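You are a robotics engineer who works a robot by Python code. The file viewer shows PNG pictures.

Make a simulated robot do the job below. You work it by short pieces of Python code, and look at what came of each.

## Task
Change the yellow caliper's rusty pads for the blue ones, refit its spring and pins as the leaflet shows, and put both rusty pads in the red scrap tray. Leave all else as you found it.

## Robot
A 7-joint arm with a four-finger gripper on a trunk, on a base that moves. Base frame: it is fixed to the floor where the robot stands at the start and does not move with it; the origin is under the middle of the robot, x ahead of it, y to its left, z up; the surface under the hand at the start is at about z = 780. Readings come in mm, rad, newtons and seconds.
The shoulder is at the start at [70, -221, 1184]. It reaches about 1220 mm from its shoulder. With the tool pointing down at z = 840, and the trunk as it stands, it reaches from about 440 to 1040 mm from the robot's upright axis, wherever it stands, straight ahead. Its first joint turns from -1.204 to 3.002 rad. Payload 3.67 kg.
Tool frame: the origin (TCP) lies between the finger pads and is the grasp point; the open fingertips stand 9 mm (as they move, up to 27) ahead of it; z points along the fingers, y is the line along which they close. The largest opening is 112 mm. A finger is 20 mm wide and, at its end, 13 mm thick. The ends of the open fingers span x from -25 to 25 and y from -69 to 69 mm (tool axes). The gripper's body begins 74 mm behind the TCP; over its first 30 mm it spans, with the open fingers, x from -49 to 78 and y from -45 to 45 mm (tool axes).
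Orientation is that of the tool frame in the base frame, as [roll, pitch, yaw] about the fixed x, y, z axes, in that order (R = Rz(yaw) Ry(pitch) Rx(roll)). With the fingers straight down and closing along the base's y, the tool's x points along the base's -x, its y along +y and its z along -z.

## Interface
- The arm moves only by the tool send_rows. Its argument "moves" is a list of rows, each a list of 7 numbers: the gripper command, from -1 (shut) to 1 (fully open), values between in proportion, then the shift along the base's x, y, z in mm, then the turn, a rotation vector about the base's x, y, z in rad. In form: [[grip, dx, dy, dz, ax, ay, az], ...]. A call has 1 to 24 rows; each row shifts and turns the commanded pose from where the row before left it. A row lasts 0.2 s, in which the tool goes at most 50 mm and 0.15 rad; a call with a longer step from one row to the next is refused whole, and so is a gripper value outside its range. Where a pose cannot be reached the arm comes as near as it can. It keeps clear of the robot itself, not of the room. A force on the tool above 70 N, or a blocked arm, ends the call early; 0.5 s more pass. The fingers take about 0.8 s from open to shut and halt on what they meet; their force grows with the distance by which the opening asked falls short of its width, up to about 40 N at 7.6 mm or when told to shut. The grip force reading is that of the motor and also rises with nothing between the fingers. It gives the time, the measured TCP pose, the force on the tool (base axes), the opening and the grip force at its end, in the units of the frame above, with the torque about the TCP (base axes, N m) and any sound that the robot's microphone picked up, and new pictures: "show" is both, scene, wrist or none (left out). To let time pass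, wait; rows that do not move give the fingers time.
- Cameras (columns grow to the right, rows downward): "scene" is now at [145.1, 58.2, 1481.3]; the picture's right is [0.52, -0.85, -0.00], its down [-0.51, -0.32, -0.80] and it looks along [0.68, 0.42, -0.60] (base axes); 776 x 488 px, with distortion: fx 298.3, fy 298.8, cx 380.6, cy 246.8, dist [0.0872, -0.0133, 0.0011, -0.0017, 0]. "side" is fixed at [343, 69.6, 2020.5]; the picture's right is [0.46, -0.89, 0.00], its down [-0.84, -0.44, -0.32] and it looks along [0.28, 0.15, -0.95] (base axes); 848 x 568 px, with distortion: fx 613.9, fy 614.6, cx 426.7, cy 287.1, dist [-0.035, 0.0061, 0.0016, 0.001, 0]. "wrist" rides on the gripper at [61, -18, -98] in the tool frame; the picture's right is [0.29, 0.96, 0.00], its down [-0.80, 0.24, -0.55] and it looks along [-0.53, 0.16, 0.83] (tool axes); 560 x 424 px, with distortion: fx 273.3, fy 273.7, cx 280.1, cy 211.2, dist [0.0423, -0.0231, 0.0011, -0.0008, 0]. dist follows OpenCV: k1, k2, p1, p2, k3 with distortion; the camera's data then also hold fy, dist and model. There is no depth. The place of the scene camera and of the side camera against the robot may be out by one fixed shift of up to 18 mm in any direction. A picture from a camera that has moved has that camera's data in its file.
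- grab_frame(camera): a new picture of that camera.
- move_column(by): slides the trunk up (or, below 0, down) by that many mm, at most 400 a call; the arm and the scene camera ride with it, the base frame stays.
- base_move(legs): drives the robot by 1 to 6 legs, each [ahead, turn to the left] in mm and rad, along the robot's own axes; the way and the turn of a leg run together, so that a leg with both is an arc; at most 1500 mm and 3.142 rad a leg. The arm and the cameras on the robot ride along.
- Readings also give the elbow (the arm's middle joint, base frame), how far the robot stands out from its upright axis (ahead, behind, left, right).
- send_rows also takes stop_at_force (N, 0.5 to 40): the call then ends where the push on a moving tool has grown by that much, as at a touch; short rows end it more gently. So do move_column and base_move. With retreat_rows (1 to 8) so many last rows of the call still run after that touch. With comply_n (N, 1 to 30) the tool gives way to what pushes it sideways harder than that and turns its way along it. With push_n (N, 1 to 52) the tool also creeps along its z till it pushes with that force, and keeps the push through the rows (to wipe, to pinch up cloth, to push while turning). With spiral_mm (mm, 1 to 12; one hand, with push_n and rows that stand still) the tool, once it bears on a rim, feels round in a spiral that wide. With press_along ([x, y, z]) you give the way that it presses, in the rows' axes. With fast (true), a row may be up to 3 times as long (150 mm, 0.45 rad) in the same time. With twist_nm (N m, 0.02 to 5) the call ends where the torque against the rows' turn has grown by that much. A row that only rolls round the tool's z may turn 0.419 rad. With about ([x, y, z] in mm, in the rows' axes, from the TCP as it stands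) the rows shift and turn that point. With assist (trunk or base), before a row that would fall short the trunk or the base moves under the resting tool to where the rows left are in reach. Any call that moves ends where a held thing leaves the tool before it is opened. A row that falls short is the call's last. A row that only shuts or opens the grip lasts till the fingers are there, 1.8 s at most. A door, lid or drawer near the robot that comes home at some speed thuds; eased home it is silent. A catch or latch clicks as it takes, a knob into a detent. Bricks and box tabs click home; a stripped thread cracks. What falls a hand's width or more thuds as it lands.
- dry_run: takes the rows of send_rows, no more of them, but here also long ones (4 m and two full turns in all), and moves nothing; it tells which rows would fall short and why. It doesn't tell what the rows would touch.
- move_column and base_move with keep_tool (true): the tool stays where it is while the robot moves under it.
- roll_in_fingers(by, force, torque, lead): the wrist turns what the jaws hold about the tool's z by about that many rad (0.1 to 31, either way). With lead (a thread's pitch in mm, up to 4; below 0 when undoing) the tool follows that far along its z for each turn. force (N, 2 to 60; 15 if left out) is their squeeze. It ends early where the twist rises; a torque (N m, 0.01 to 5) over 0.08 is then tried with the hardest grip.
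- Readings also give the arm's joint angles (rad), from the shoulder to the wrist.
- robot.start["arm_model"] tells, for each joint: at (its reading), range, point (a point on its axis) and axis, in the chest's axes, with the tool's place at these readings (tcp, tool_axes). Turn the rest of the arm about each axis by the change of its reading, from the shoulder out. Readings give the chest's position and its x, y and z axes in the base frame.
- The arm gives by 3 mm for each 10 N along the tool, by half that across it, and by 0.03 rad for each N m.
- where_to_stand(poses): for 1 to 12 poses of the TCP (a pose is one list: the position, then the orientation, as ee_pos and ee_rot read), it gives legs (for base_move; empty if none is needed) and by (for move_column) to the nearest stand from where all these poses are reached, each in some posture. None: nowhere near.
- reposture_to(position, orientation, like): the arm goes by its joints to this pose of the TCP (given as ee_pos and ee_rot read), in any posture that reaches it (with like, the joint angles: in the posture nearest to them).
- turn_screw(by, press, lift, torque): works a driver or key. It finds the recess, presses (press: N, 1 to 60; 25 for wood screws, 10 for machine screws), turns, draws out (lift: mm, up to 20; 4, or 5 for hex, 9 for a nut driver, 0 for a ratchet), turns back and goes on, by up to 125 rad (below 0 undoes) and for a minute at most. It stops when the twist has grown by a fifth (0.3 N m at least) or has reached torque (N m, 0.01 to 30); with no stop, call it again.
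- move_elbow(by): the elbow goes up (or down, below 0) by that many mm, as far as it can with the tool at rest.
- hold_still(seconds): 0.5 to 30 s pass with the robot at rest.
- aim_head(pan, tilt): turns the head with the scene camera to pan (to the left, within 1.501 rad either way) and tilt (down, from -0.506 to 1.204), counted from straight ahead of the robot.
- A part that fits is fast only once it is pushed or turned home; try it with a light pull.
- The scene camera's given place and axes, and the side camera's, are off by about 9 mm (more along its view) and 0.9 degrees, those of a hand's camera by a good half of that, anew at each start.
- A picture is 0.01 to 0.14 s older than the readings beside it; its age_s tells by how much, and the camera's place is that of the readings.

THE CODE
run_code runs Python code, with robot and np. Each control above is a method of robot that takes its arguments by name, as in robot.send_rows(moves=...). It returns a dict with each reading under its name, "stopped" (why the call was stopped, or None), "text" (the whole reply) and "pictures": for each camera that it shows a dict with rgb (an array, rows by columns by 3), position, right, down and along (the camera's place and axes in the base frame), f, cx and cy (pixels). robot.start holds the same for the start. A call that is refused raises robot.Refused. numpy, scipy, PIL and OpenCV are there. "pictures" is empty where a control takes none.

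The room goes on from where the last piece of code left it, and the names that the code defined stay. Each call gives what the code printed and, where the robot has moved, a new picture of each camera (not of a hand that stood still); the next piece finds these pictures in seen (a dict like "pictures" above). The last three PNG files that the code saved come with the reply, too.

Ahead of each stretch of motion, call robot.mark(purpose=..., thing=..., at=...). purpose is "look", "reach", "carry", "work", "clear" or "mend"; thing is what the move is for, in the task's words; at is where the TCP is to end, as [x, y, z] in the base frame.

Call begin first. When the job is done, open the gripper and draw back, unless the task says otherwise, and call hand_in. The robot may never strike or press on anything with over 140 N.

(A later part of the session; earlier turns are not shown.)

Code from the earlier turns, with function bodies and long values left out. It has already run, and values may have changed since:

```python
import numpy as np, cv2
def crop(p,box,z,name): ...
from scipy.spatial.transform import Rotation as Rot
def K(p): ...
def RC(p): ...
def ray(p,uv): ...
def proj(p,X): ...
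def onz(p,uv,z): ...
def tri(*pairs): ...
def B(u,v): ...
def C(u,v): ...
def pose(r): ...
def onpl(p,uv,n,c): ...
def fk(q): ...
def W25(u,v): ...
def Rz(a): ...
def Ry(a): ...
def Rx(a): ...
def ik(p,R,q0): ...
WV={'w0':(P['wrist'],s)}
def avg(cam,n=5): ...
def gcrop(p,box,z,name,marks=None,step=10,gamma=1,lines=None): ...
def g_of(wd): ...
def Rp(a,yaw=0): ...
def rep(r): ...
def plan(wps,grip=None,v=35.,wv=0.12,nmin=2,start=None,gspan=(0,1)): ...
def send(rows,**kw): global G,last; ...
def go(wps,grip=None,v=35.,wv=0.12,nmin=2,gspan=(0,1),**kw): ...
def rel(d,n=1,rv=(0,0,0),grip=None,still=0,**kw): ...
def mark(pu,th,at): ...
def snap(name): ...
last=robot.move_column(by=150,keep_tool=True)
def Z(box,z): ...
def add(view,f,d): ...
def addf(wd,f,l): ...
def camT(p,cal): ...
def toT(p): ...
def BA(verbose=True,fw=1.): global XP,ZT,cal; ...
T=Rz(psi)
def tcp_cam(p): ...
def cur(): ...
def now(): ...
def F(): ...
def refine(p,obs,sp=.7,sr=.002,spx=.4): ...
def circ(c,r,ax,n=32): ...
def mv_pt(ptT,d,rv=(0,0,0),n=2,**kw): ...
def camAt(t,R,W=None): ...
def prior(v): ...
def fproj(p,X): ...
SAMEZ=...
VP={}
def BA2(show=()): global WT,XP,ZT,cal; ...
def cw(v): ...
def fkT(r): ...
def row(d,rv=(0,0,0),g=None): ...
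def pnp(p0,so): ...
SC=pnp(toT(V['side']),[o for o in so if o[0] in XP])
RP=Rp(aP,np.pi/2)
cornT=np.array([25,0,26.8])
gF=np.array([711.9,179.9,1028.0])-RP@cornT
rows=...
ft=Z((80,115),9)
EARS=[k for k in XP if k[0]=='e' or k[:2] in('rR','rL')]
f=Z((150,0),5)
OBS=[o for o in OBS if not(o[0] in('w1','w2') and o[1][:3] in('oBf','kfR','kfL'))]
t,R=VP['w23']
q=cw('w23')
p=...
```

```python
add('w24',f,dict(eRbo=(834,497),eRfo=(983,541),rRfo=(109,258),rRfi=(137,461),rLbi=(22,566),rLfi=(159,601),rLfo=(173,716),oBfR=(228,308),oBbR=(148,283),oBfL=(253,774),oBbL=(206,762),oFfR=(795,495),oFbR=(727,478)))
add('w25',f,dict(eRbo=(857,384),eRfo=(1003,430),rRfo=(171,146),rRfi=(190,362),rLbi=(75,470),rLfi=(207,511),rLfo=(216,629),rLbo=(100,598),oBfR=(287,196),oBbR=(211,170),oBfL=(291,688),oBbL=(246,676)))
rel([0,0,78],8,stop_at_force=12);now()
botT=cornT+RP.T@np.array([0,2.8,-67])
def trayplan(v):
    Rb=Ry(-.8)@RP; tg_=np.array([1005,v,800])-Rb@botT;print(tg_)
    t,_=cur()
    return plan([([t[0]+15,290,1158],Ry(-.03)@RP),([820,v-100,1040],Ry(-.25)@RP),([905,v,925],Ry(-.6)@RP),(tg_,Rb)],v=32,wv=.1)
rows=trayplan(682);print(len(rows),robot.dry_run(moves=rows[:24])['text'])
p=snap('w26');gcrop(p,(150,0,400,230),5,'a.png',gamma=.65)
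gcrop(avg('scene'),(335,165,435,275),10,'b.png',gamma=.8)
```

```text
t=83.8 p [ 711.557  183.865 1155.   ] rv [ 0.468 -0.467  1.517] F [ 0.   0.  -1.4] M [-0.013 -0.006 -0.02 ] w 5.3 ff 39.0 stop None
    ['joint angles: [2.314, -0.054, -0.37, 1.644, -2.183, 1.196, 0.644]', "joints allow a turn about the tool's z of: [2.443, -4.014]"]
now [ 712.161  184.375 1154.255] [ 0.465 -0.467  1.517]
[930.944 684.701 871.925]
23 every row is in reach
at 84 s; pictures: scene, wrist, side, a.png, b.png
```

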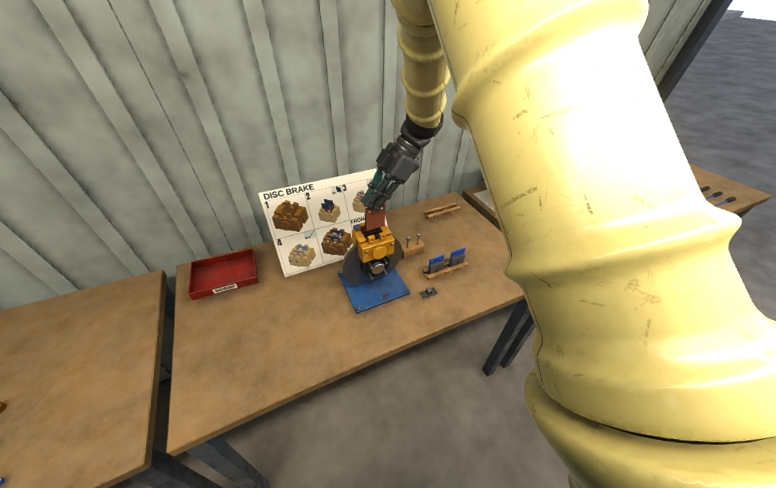

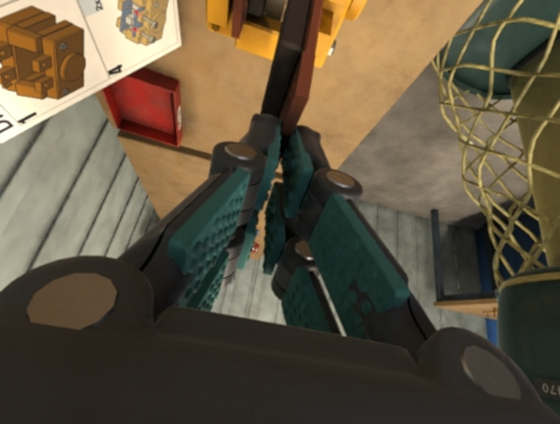

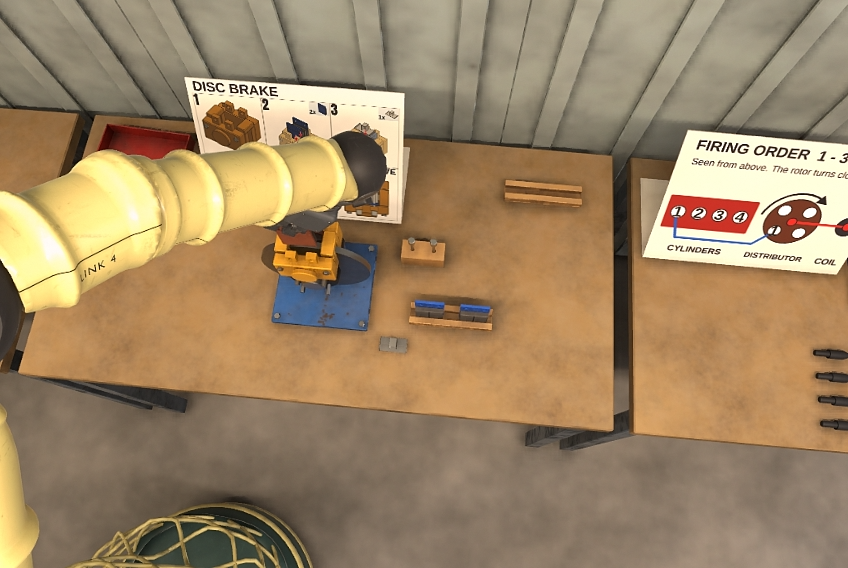

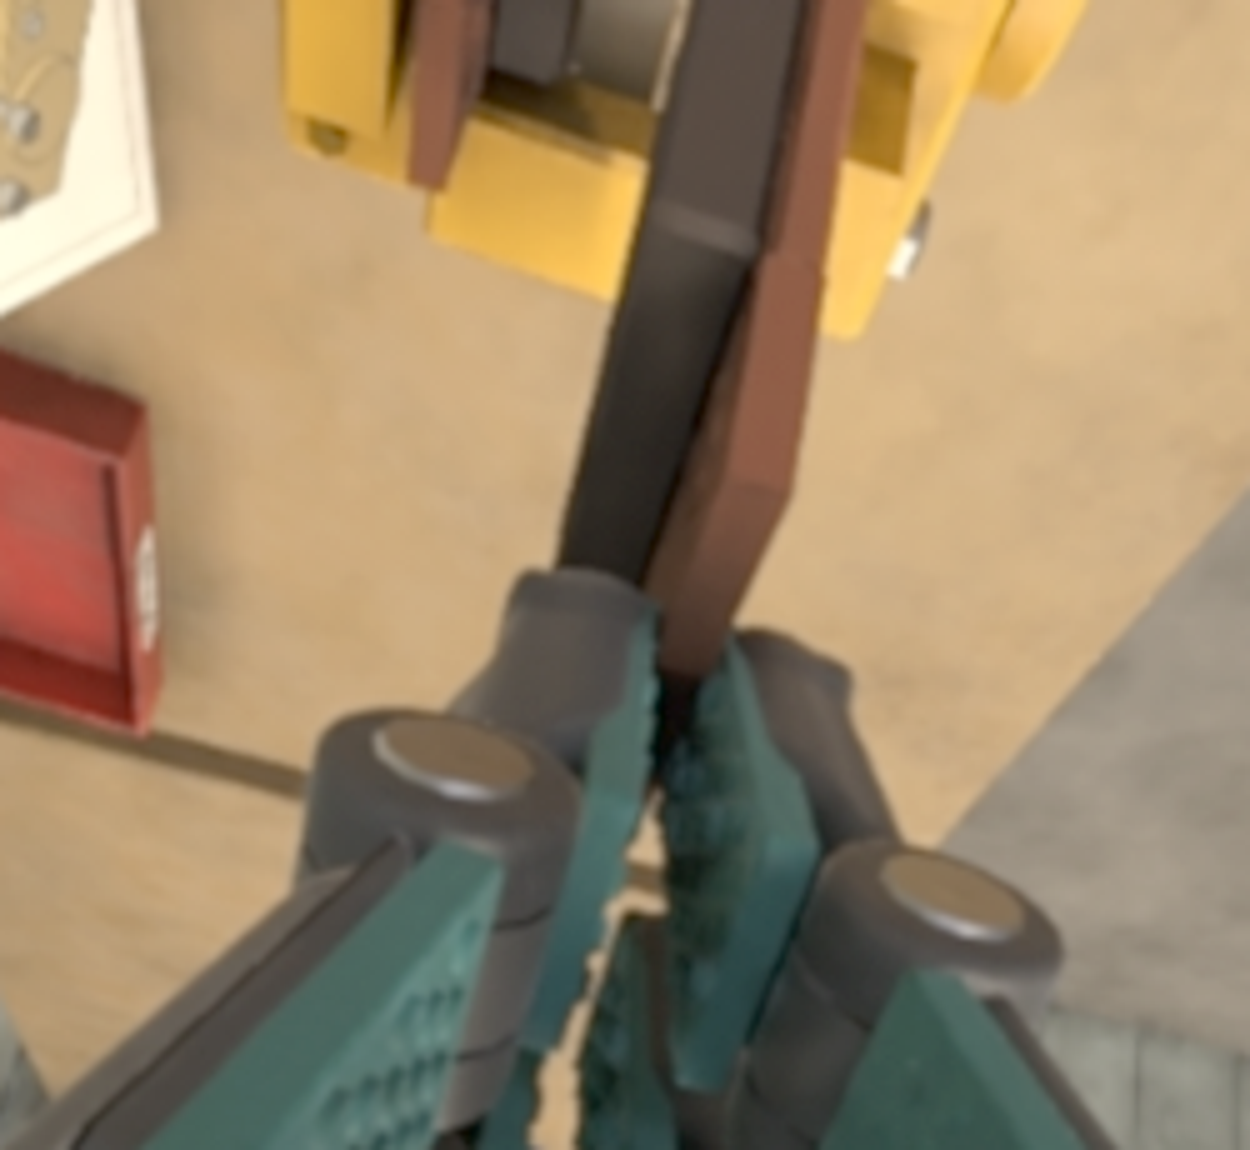

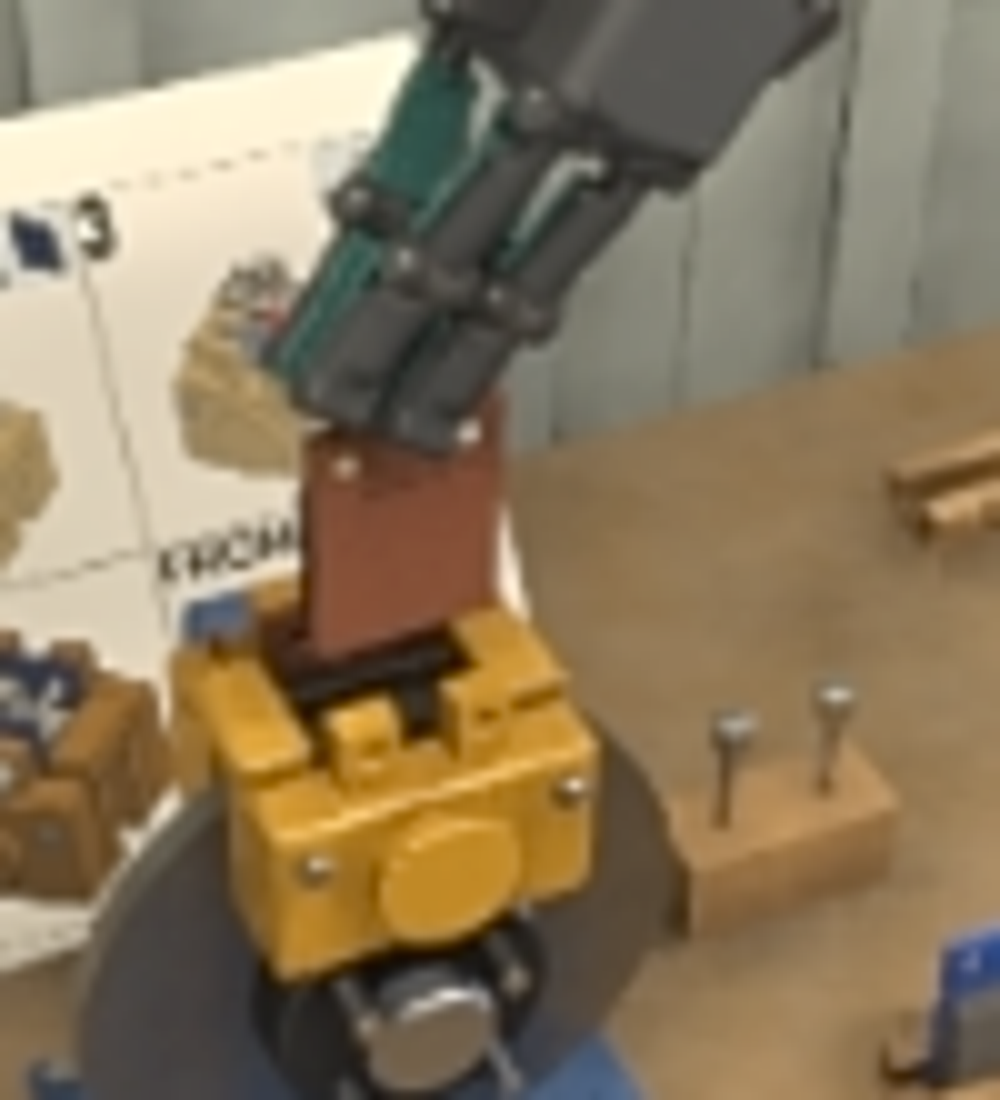

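```python
send(rows);now()
if not last['stopped']:
    rel([0,0,-21],7,stop_at_force=2);now()
p=snap('w27');gcrop(p,(100,0,460,260),4,'a.png',gamma=.65)
gcrop(avg('scene'),(175,205,295,315),10,'b.png',gamma=.8)
```

```text
t=89.0 p [930.684 685.419 872.7  ] rv [-0.16  -1.083  1.671] F [-0.089 -1.04  -3.6  ] M [0.055 0.086 0.04 ] w 5.3 ff 38.5 stop None
    ['joint angles: [1.4, 0.045, 1.091, 1.038, -2.323, -0.173, -0.126]', "joints allow a turn about the tool's z of: [4.363, -3.491]"]
now [931.149 684.624 873.044] [-0.16  -1.083  1.671]
t=91.0 p [929.516 684.914 856.   ] rv [-0.162 -1.079  1.675] F [ 0.277  0.428 -2.1  ] M [ 0.046  0.143 -0.01 ] w 5.3 ff 38.5 stop stopped in row 7: the force on the tool changed by as much as was asked; the commanded pose now lies on the row's line, as far along as the tool got
    ['joint angles: [1.375, 0.035, 1.091, 1.011, -2.332, -0.162, -0.133]', "joints allow a turn about the tool's z of: [4.363, -3.491]", "stopped in row 7: the force on the tool changed by as much as was asked; the commanded pose now lies on the row's line, as far along as the tool got"]
now [930.5   683.932 856.482] [-0.163 -1.08   1.675]
at 91 s; pictures: scene, wrist, side, a.png, b.png
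```

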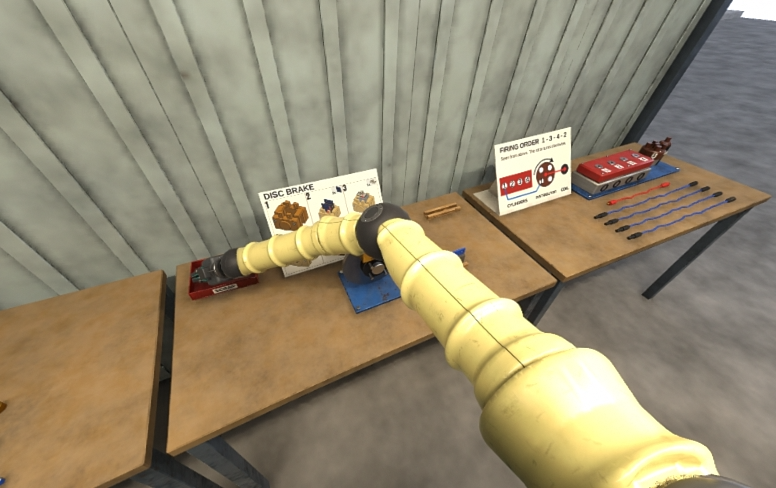

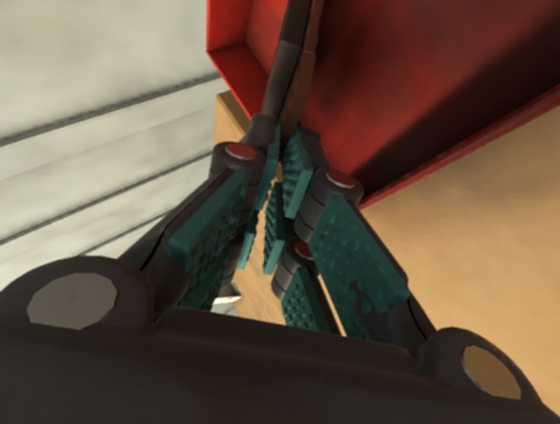

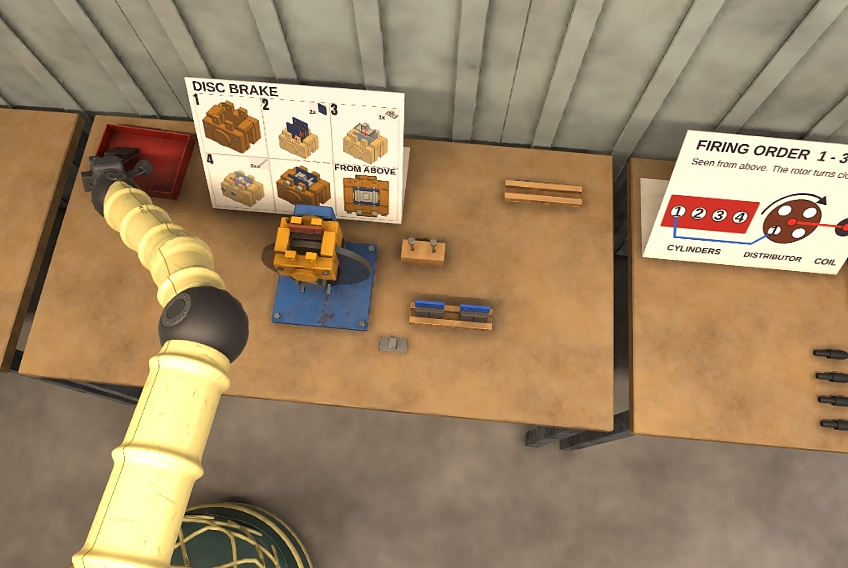

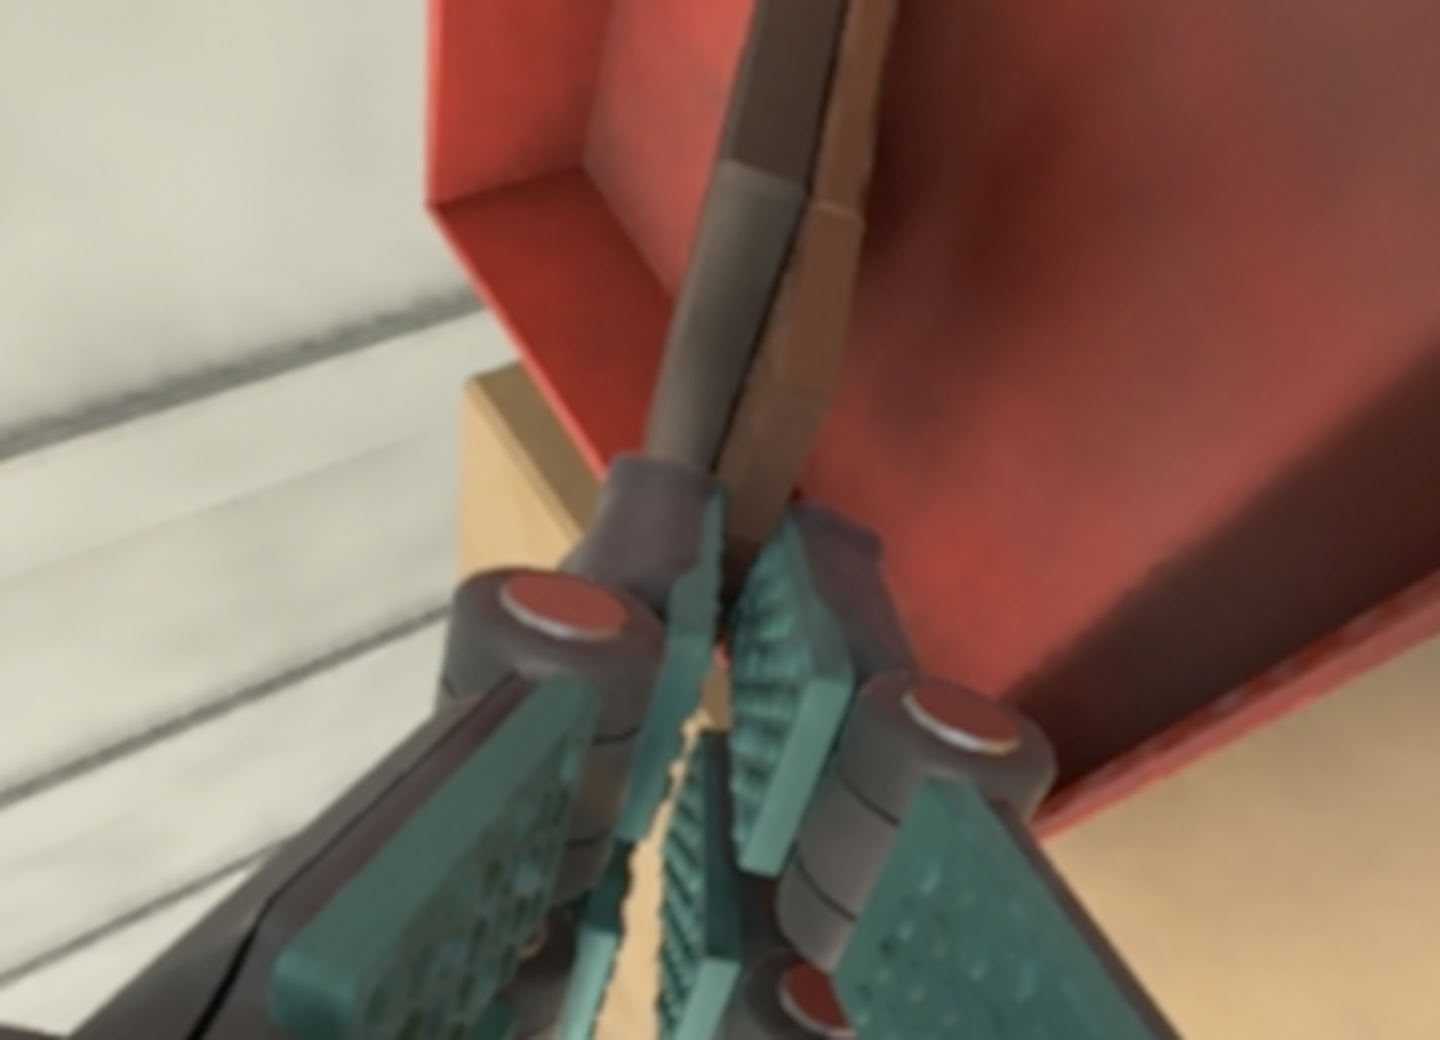

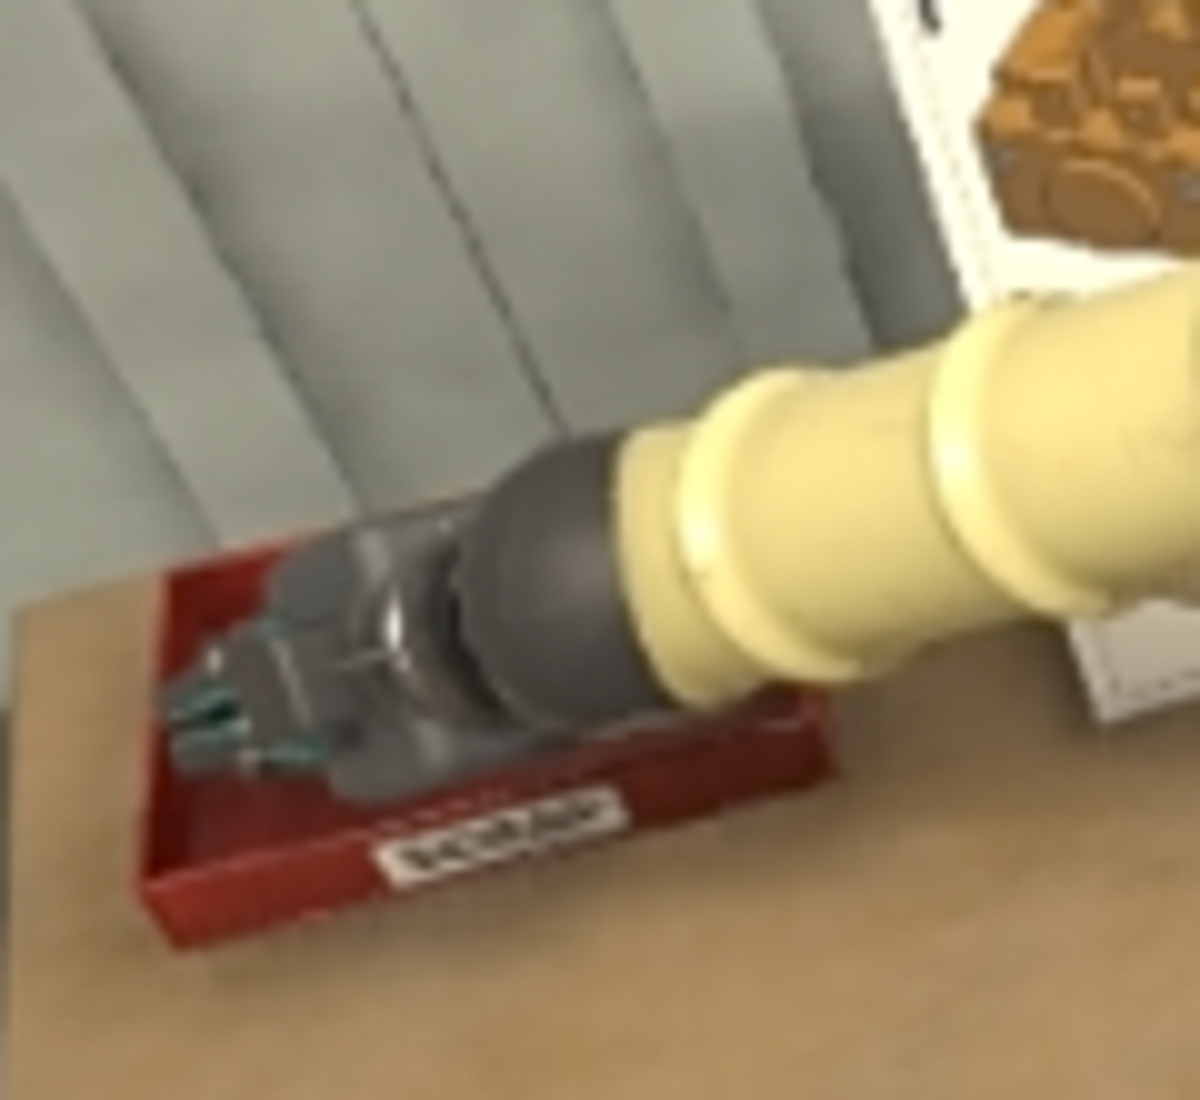

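```python
t,R=cur()
mark('clear','front rusty pad',t+[-30,0,10])
send([row([-2,0,0],g=g_of(14)),row([-5,0,0],g=g_of(22)),row([-9,0,2],g=g_of(22)),row([-14,0,8],g=g_of(22))])
gB=np.array([751.2,179.9,1028.0])-RP@cornT
mark('reach','rear rusty pad',gB)
go([([830,590,990],Ry(-.45)@RP),([760,340,1100],Ry(-.08)@RP),(gB+[0,0,24],RP)],grip=g_of(15),v=40,gspan=(.3,.8));now()
p=snap('w28')
gcrop(p,(150,0,400,230),5,'a.png',gamma=.65,marks=proj(cw('w28'),[XP[k] for k in EARS]))
```

```text
t=92.9 p [900.495 684.144 866.1  ] rv [-0.164 -1.086  1.674] F [ 0.242 -0.203 -0.3  ] M [-0.002  0.022 -0.02 ] w 22.0 ff 0.1 stop None
    ['joint angles: [1.333, 0.112, 1.216, 1.147, -2.473, -0.271, -0.115]', "joints allow a turn about the tool's z of: [4.363, -3.491]"]
t=97.2 p [ 751.318  182.964 1089.9  ] rv [ 0.471 -0.467  1.517] F [-0.143 -1.449 -0.6  ] M [0.03  0.021 0.02 ] w 15.7 ff 0.0 stop None
    ['joint angles: [1.747, 0.892, 1.183, 1.515, -0.852, -1.094, -1.283]', "joints allow a turn about the tool's z of: [5.585, -1.745]"]
now [ 751.556  182.751 1089.63 ] [ 0.471 -0.468  1.518]
at 97 s; pictures: scene, wrist, side, a.png
```

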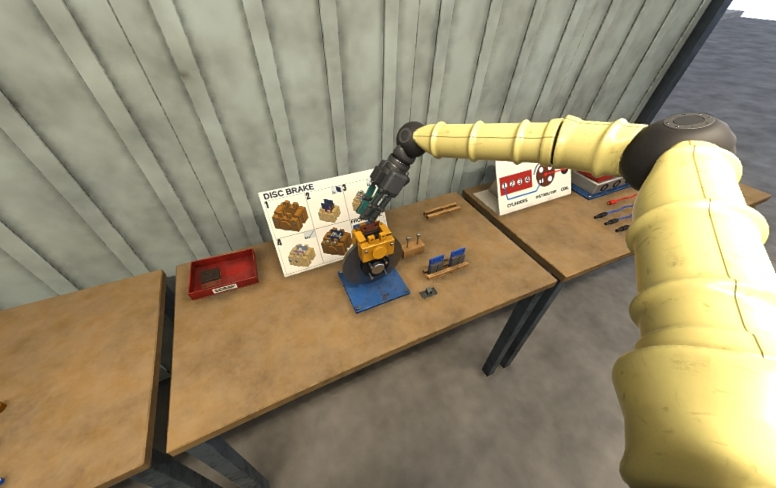

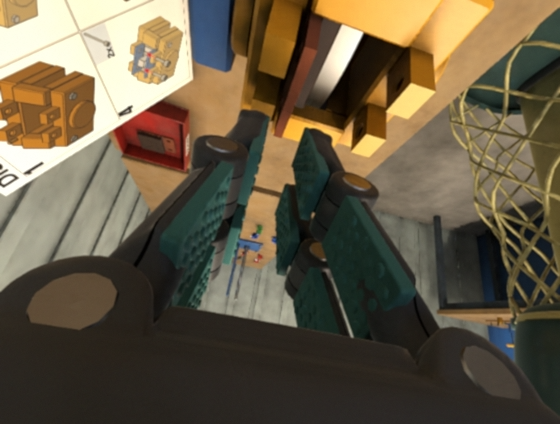

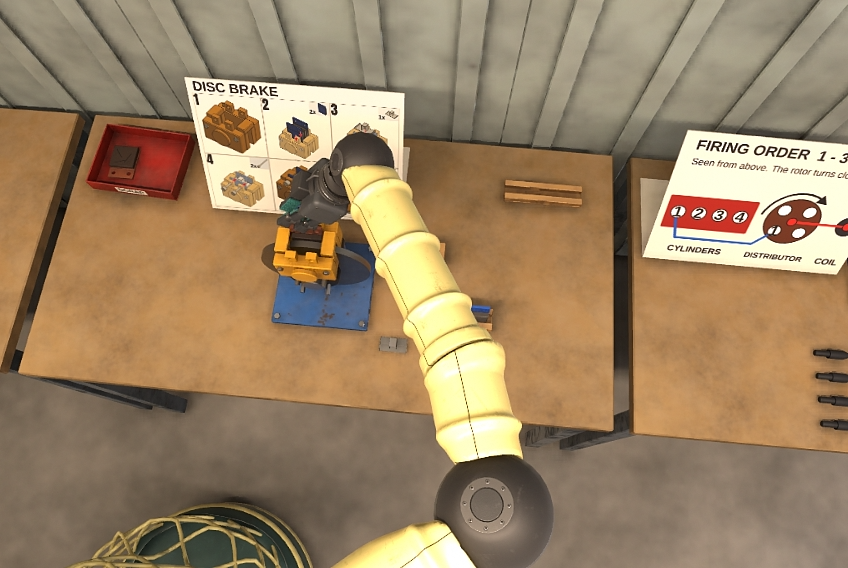

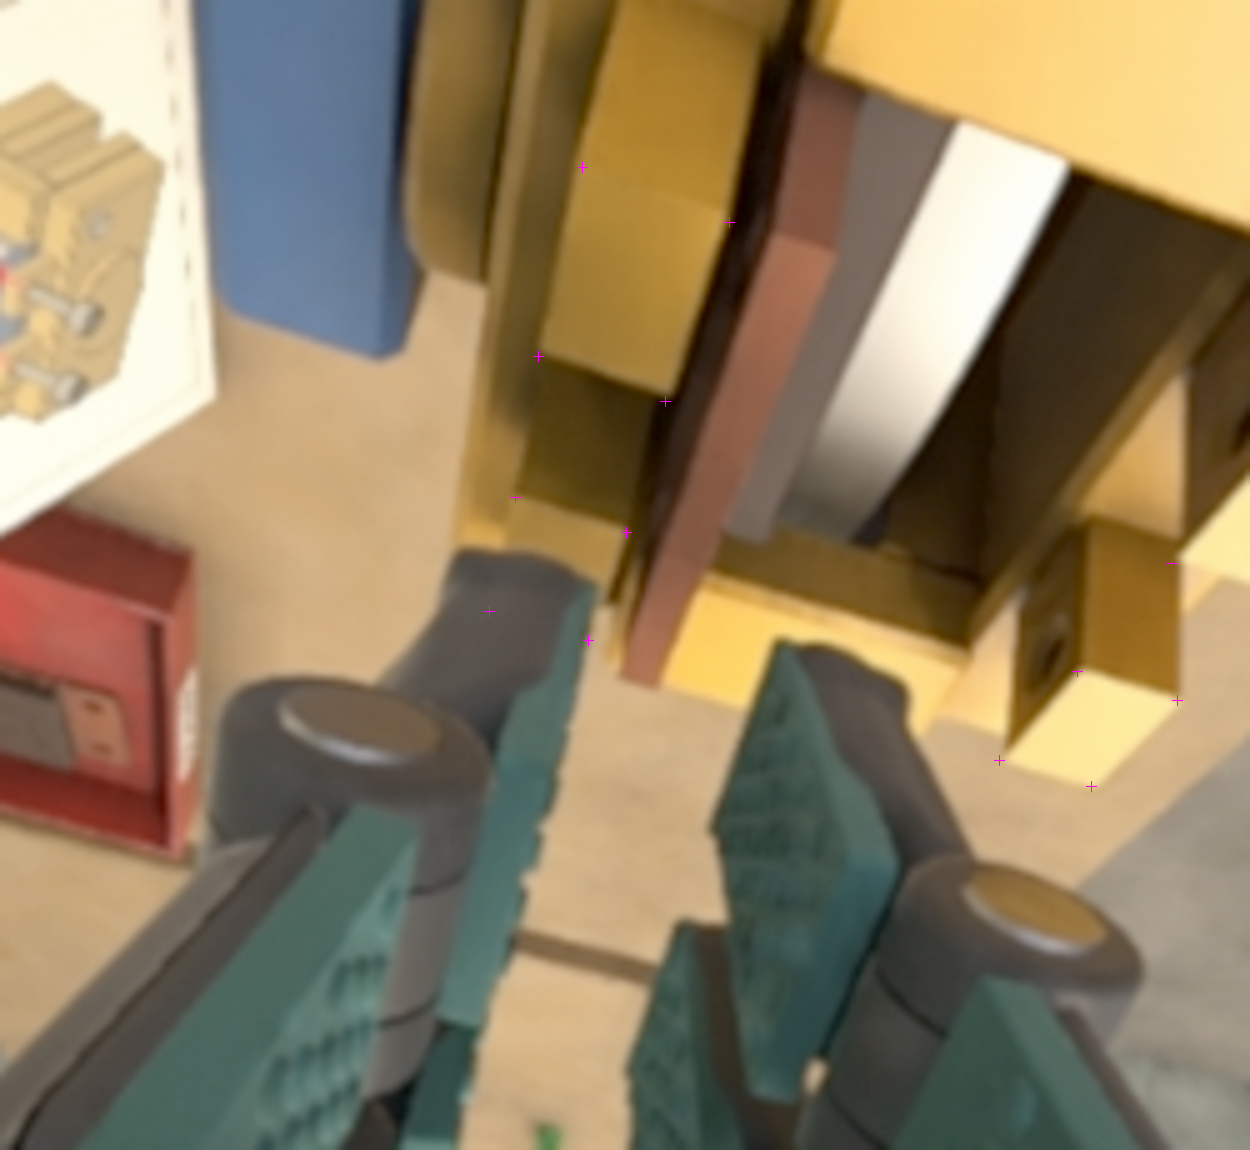

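```python
ob=dict(rRbo=(583,161),rRfo=(730,215),rRbi=(539,350),rRfi=(670,394),rLbi=(516,495),rLfi=(628,527),eLbi=(1083,668),eLfi=(1182,696),eLbo=(1002,760),eLfo=(1095,787),eRbi=(1178,558),oBbR=(770,232),oBfR=(836,255),oBbL=(619,678),oBfL=(660,690),lBL=(217,398))
add('w28',f,ob); d,vs=BA2(['oBfR','oBfL','oBbR','oBbL','rRfi','rLfi','eRbi','eLbi'])
t,R=VP['w28'];dd=np.array([751.2,180,1028.0])-(t+R@cornT);print(t,Rot.from_matrix(RP@R.T).as_rotvec(),dd)
print('elbows',T.T@np.array(WV['w27'][1]['elbow']),T.T@np.array(last['elbow']))
assert np.abs(dd[:2]).max()<4
send([row([dd[0]/2,dd[1]/2,dd[2]/6])]*2+[row([0,0,dd[2]/6])]*4,stop_at_force=4)
if not last['stopped']:
    rel([0,0,0],grip=-1,still=1);now()
p=snap('w29')
if not last['stopped'] and 3.5<last['width']<6:
    mark('carry','rear rusty pad',[931,610,856])
    rel([0,0,90],9,stop_at_force=12);now()
    rows=trayplan(606);print(len(rows),robot.dry_run(moves=rows[:24])['text'])
```

```text
cal [3.93  3.843 1.328] [ 0.362  0.037 -0.186] [ 0.189  0.345  0.417 26.452 25.658 22.861  8.906] rms 0.8689140887131533
oBfR [ 748.634  153.695 1037.342]
oBfL [ 748.773  211.47  1037.34 ]
oBbR [ 753.866  153.886 1037.245]
oBbL [ 753.601  211.684 1037.271]
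rRfi [ 757.452  174.038 1034.436]
rLfi [ 757.359  191.317 1034.409]
eRbi [ 705.781  173.906 1034.436]
eLbi [ 705.769  191.508 1034.418]
[ 751.644  183.341 1089.783] [ 0.001 -0.002  0.001] [ -0.368   2.196 -25.553]
elbows [ 516.24   247.969 1217.4  ] [ 325.982 -135.307 1382.5  ]
t=99.2 p [ 750.818  187.679 1065.3  ] rv [ 0.471 -0.467  1.518] F [-0.279  0.11  -0.1  ] M [-0.037 -0.039  0.   ] w 15.7 ff 0.1 stop stopped in row 6: the force on the tool changed by as much as was asked; the commanded pose now lies on the row's line, as far along as the tool got
    ['joint angles: [1.724, 0.885, 1.168, 1.515, -0.853, -1.061, -1.297]', "joints allow a turn about the tool's z of: [5.585, -1.745]", "stopped in row 6: the force on the tool changed by as much as was asked; the commanded pose now lies on the row's line, as far along as the tool got"]
at 99 s; pictures: scene, wrist, side
```

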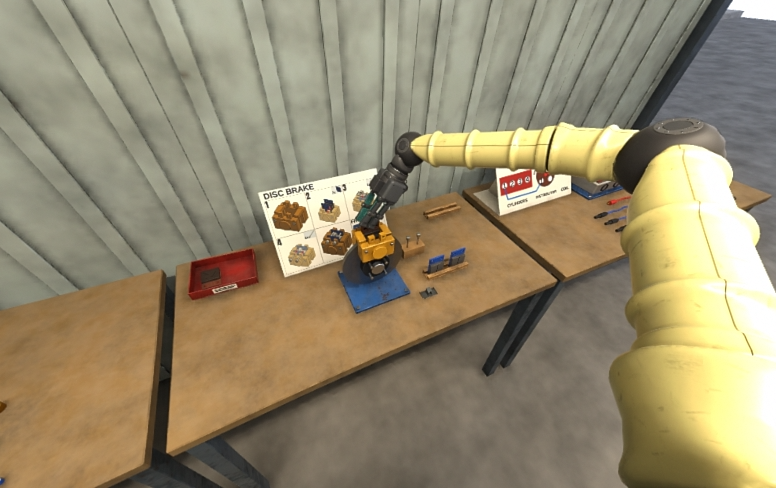

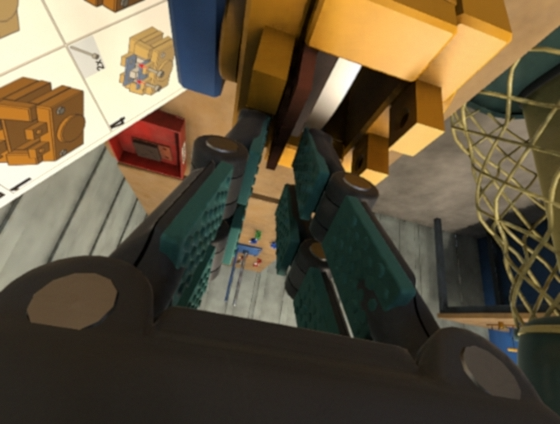

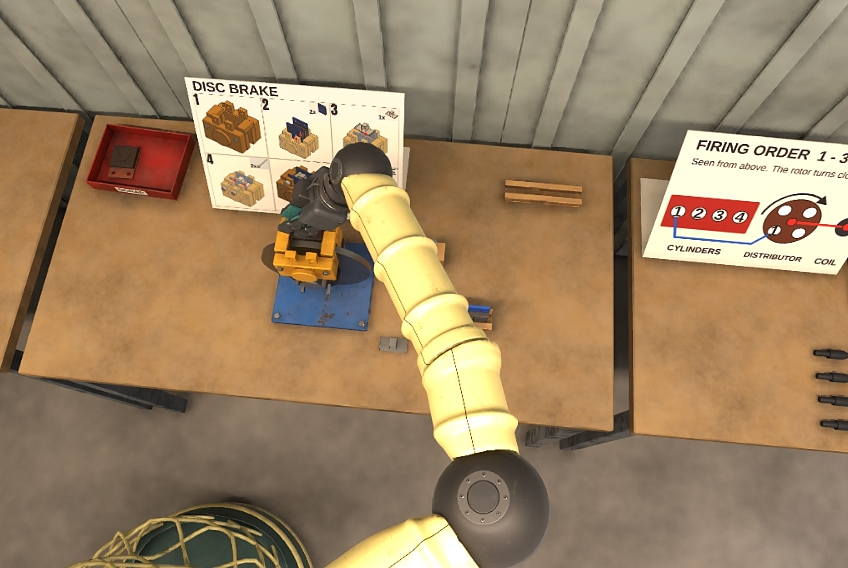

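```python
now()
gcrop(p,(200,0,450,200),5,'a.png',gamma=.65,marks=proj(cw('w29'),[XP[k] for k in EARS]))
```

```text
now [ 751.468  187.439 1065.154] [ 0.472 -0.467  1.519]
at 99 s; pictures: a.png
```

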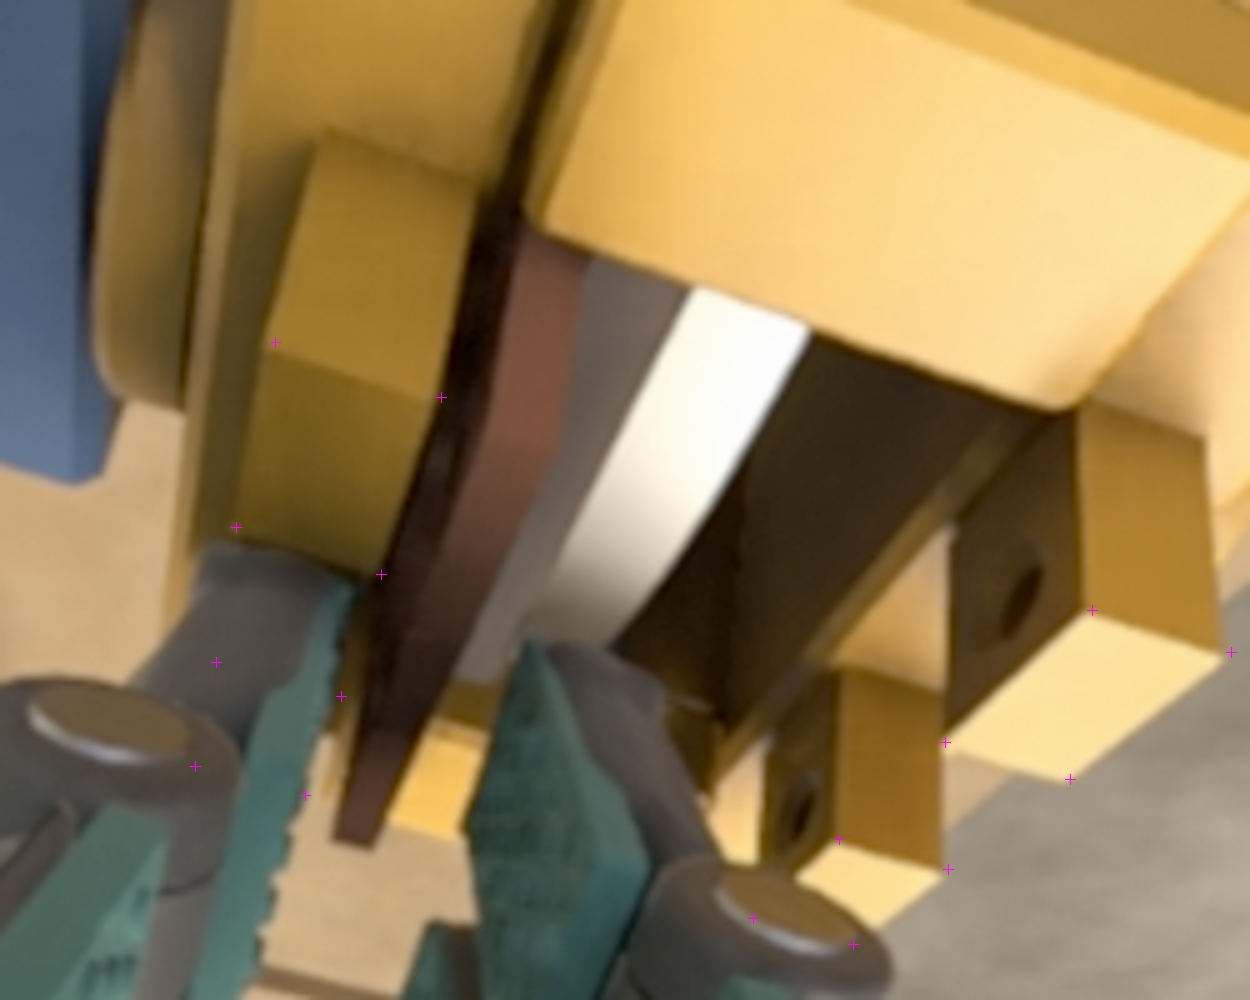

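```python
f=Z((200,0),5)
add('w29',f,dict(rRbo=(268,343),rRfo=(436,400),eRbo=(1086,612),eRfo=(1224,656),eRbi=(940,743),eRfi=(1066,784),eLbi=(835,843),eLfi=(946,874),oBbL=(332,838),oBfL=(375,850)))
send([row([-.2,-1.5,-.6],g=g_of(10)),row([0,0,0],g=-1),row([0,0,0],g=-1)]);now()
if not last['stopped'] and 3.5<last['width']<6:
    mark('carry','rear rusty pad',[931,610,856])
    rel([0,0,90],9,stop_at_force=12);now()
    rows=trayplan(606);print(len(rows),robot.dry_run(moves=rows[:24])['text'])
p=snap('w30');gcrop(p,(150,0,400,230),5,'a.png',gamma=.65)
```

```text
t=100.0 p [ 751.066  185.86  1064.1  ] rv [ 0.471 -0.467  1.518] F [-1.038 -0.449 -0.4  ] M [ 0.019 -0.007  0.01 ] w 5.3 ff 38.8 stop None
    ['mean force: [0.08, 0.46, 0.64]', 'joint angles: [1.724, 0.885, 1.168, 1.513, -0.853, -1.061, -1.299]', "joints allow a turn about the tool's z of: [5.585, -1.745]"]
now [ 750.646  186.206 1064.058] [ 0.47  -0.468  1.519]
t=104.0 p [ 749.679  184.258 1154.   ] rv [ 0.47  -0.468  1.518] F [-0.763  0.517 -2.3  ] M [-0.004 -0.009  0.01 ] w 5.3 ff 39.4 stop None
    ['joint angles: [1.831, 0.897, 1.187, 1.529, -0.827, -1.154, -1.239]', "joints allow a turn about the tool's z of: [5.411, -1.92]"]
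now [ 750.45   184.943 1154.072] [ 0.471 -0.469  1.518]
[930.944 608.701 871.925]
20 every row is in reach
at 104 s; pictures: scene, wrist, side, a.png
```

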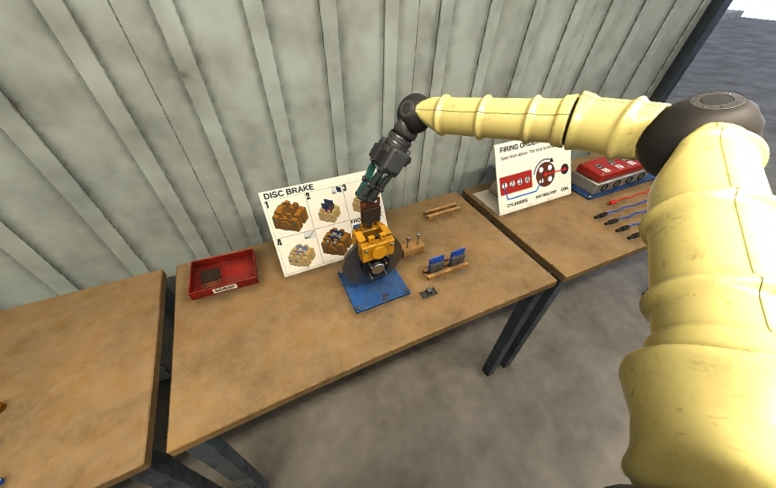

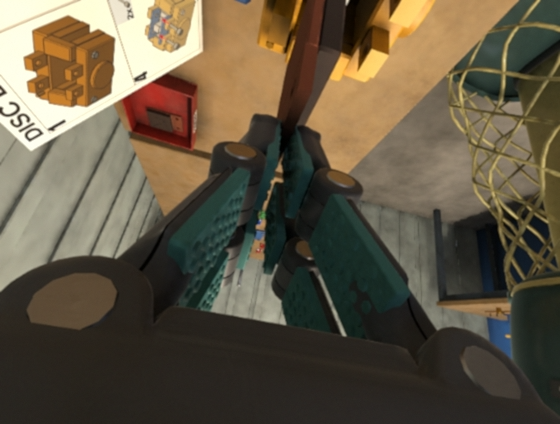

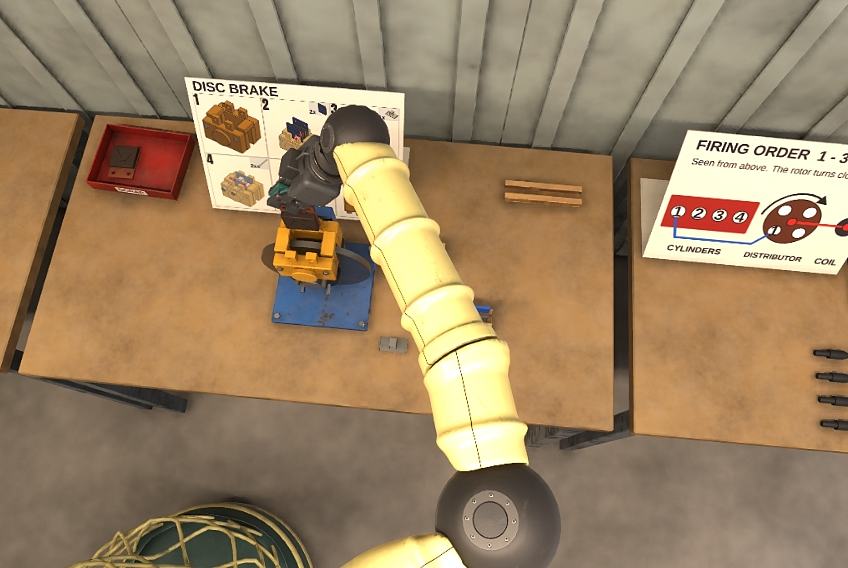

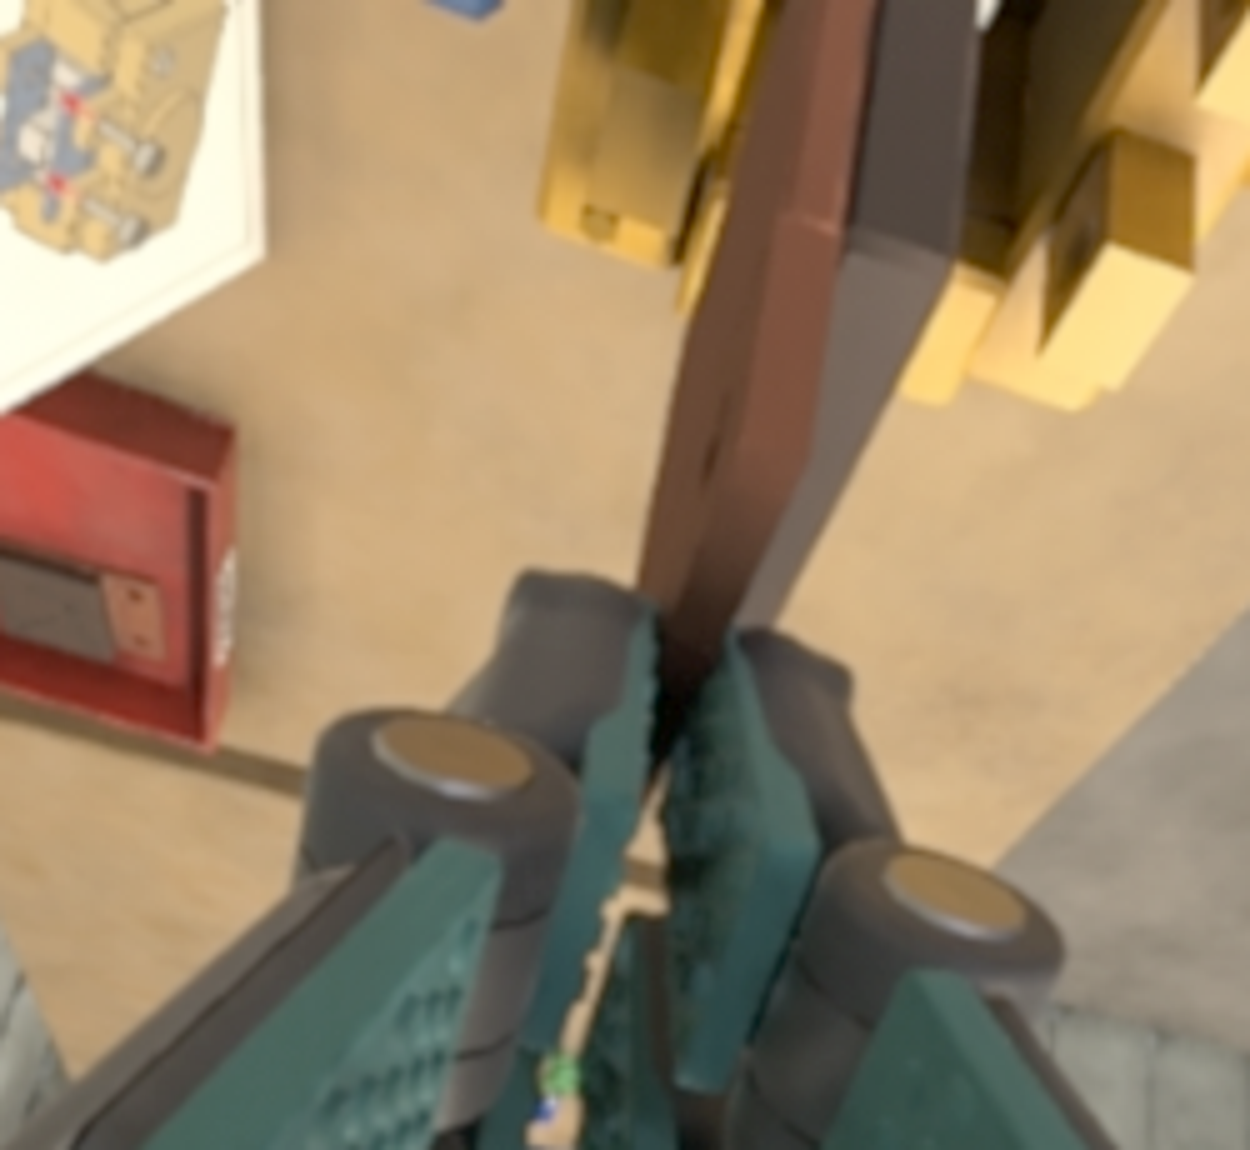

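```python
send(rows);now();print(T.T@np.array(last['elbow']))
if not last['stopped']:
    rel([0,0,-18],6,stop_at_force=2.5);now()
p=snap('w31');gcrop(p,(100,0,460,260),4,'a.png',gamma=.65)
```

```text
t=108.8 p [930.331 611.455 873.5  ] rv [-0.164 -1.084  1.674] F [-0.186  0.074 -2.4  ] M [0.009 0.104 0.06 ] w 5.3 ff 38.4 stop None
    ['joint angles: [1.679, -0.117, 0.422, 1.133, -1.021, 0.295, -0.813]', "joints allow a turn about the tool's z of: [6.283, -1.222]"]
now [930.349 610.911 872.883] [-0.164 -1.084  1.675]
[ 529.28   310.242 1357.   ]
t=110.3 p [929.091 610.225 862.7  ] rv [-0.164 -1.084  1.674] F [-0.186  0.074 -1.8  ] M [0.026 0.119 0.   ] w 5.3 ff 39.2 stop stopped in row 5: the force on the tool changed by as much as was asked; the commanded pose now lies on the row's line, as far along as the tool got
    ['joint angles: [1.665, -0.119, 0.417, 1.122, -1.021, 0.3, -0.815]', "joints allow a turn about the tool's z of: [6.283, -1.222]", "stopped in row 5: the force on the tool changed by as much as was asked; the commanded pose now lies on the row's line, as far along as the tool got"]
now [929.123 610.472 863.117] [-0.164 -1.084  1.674]
at 110 s; pictures: scene, wrist, side, a.png
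```

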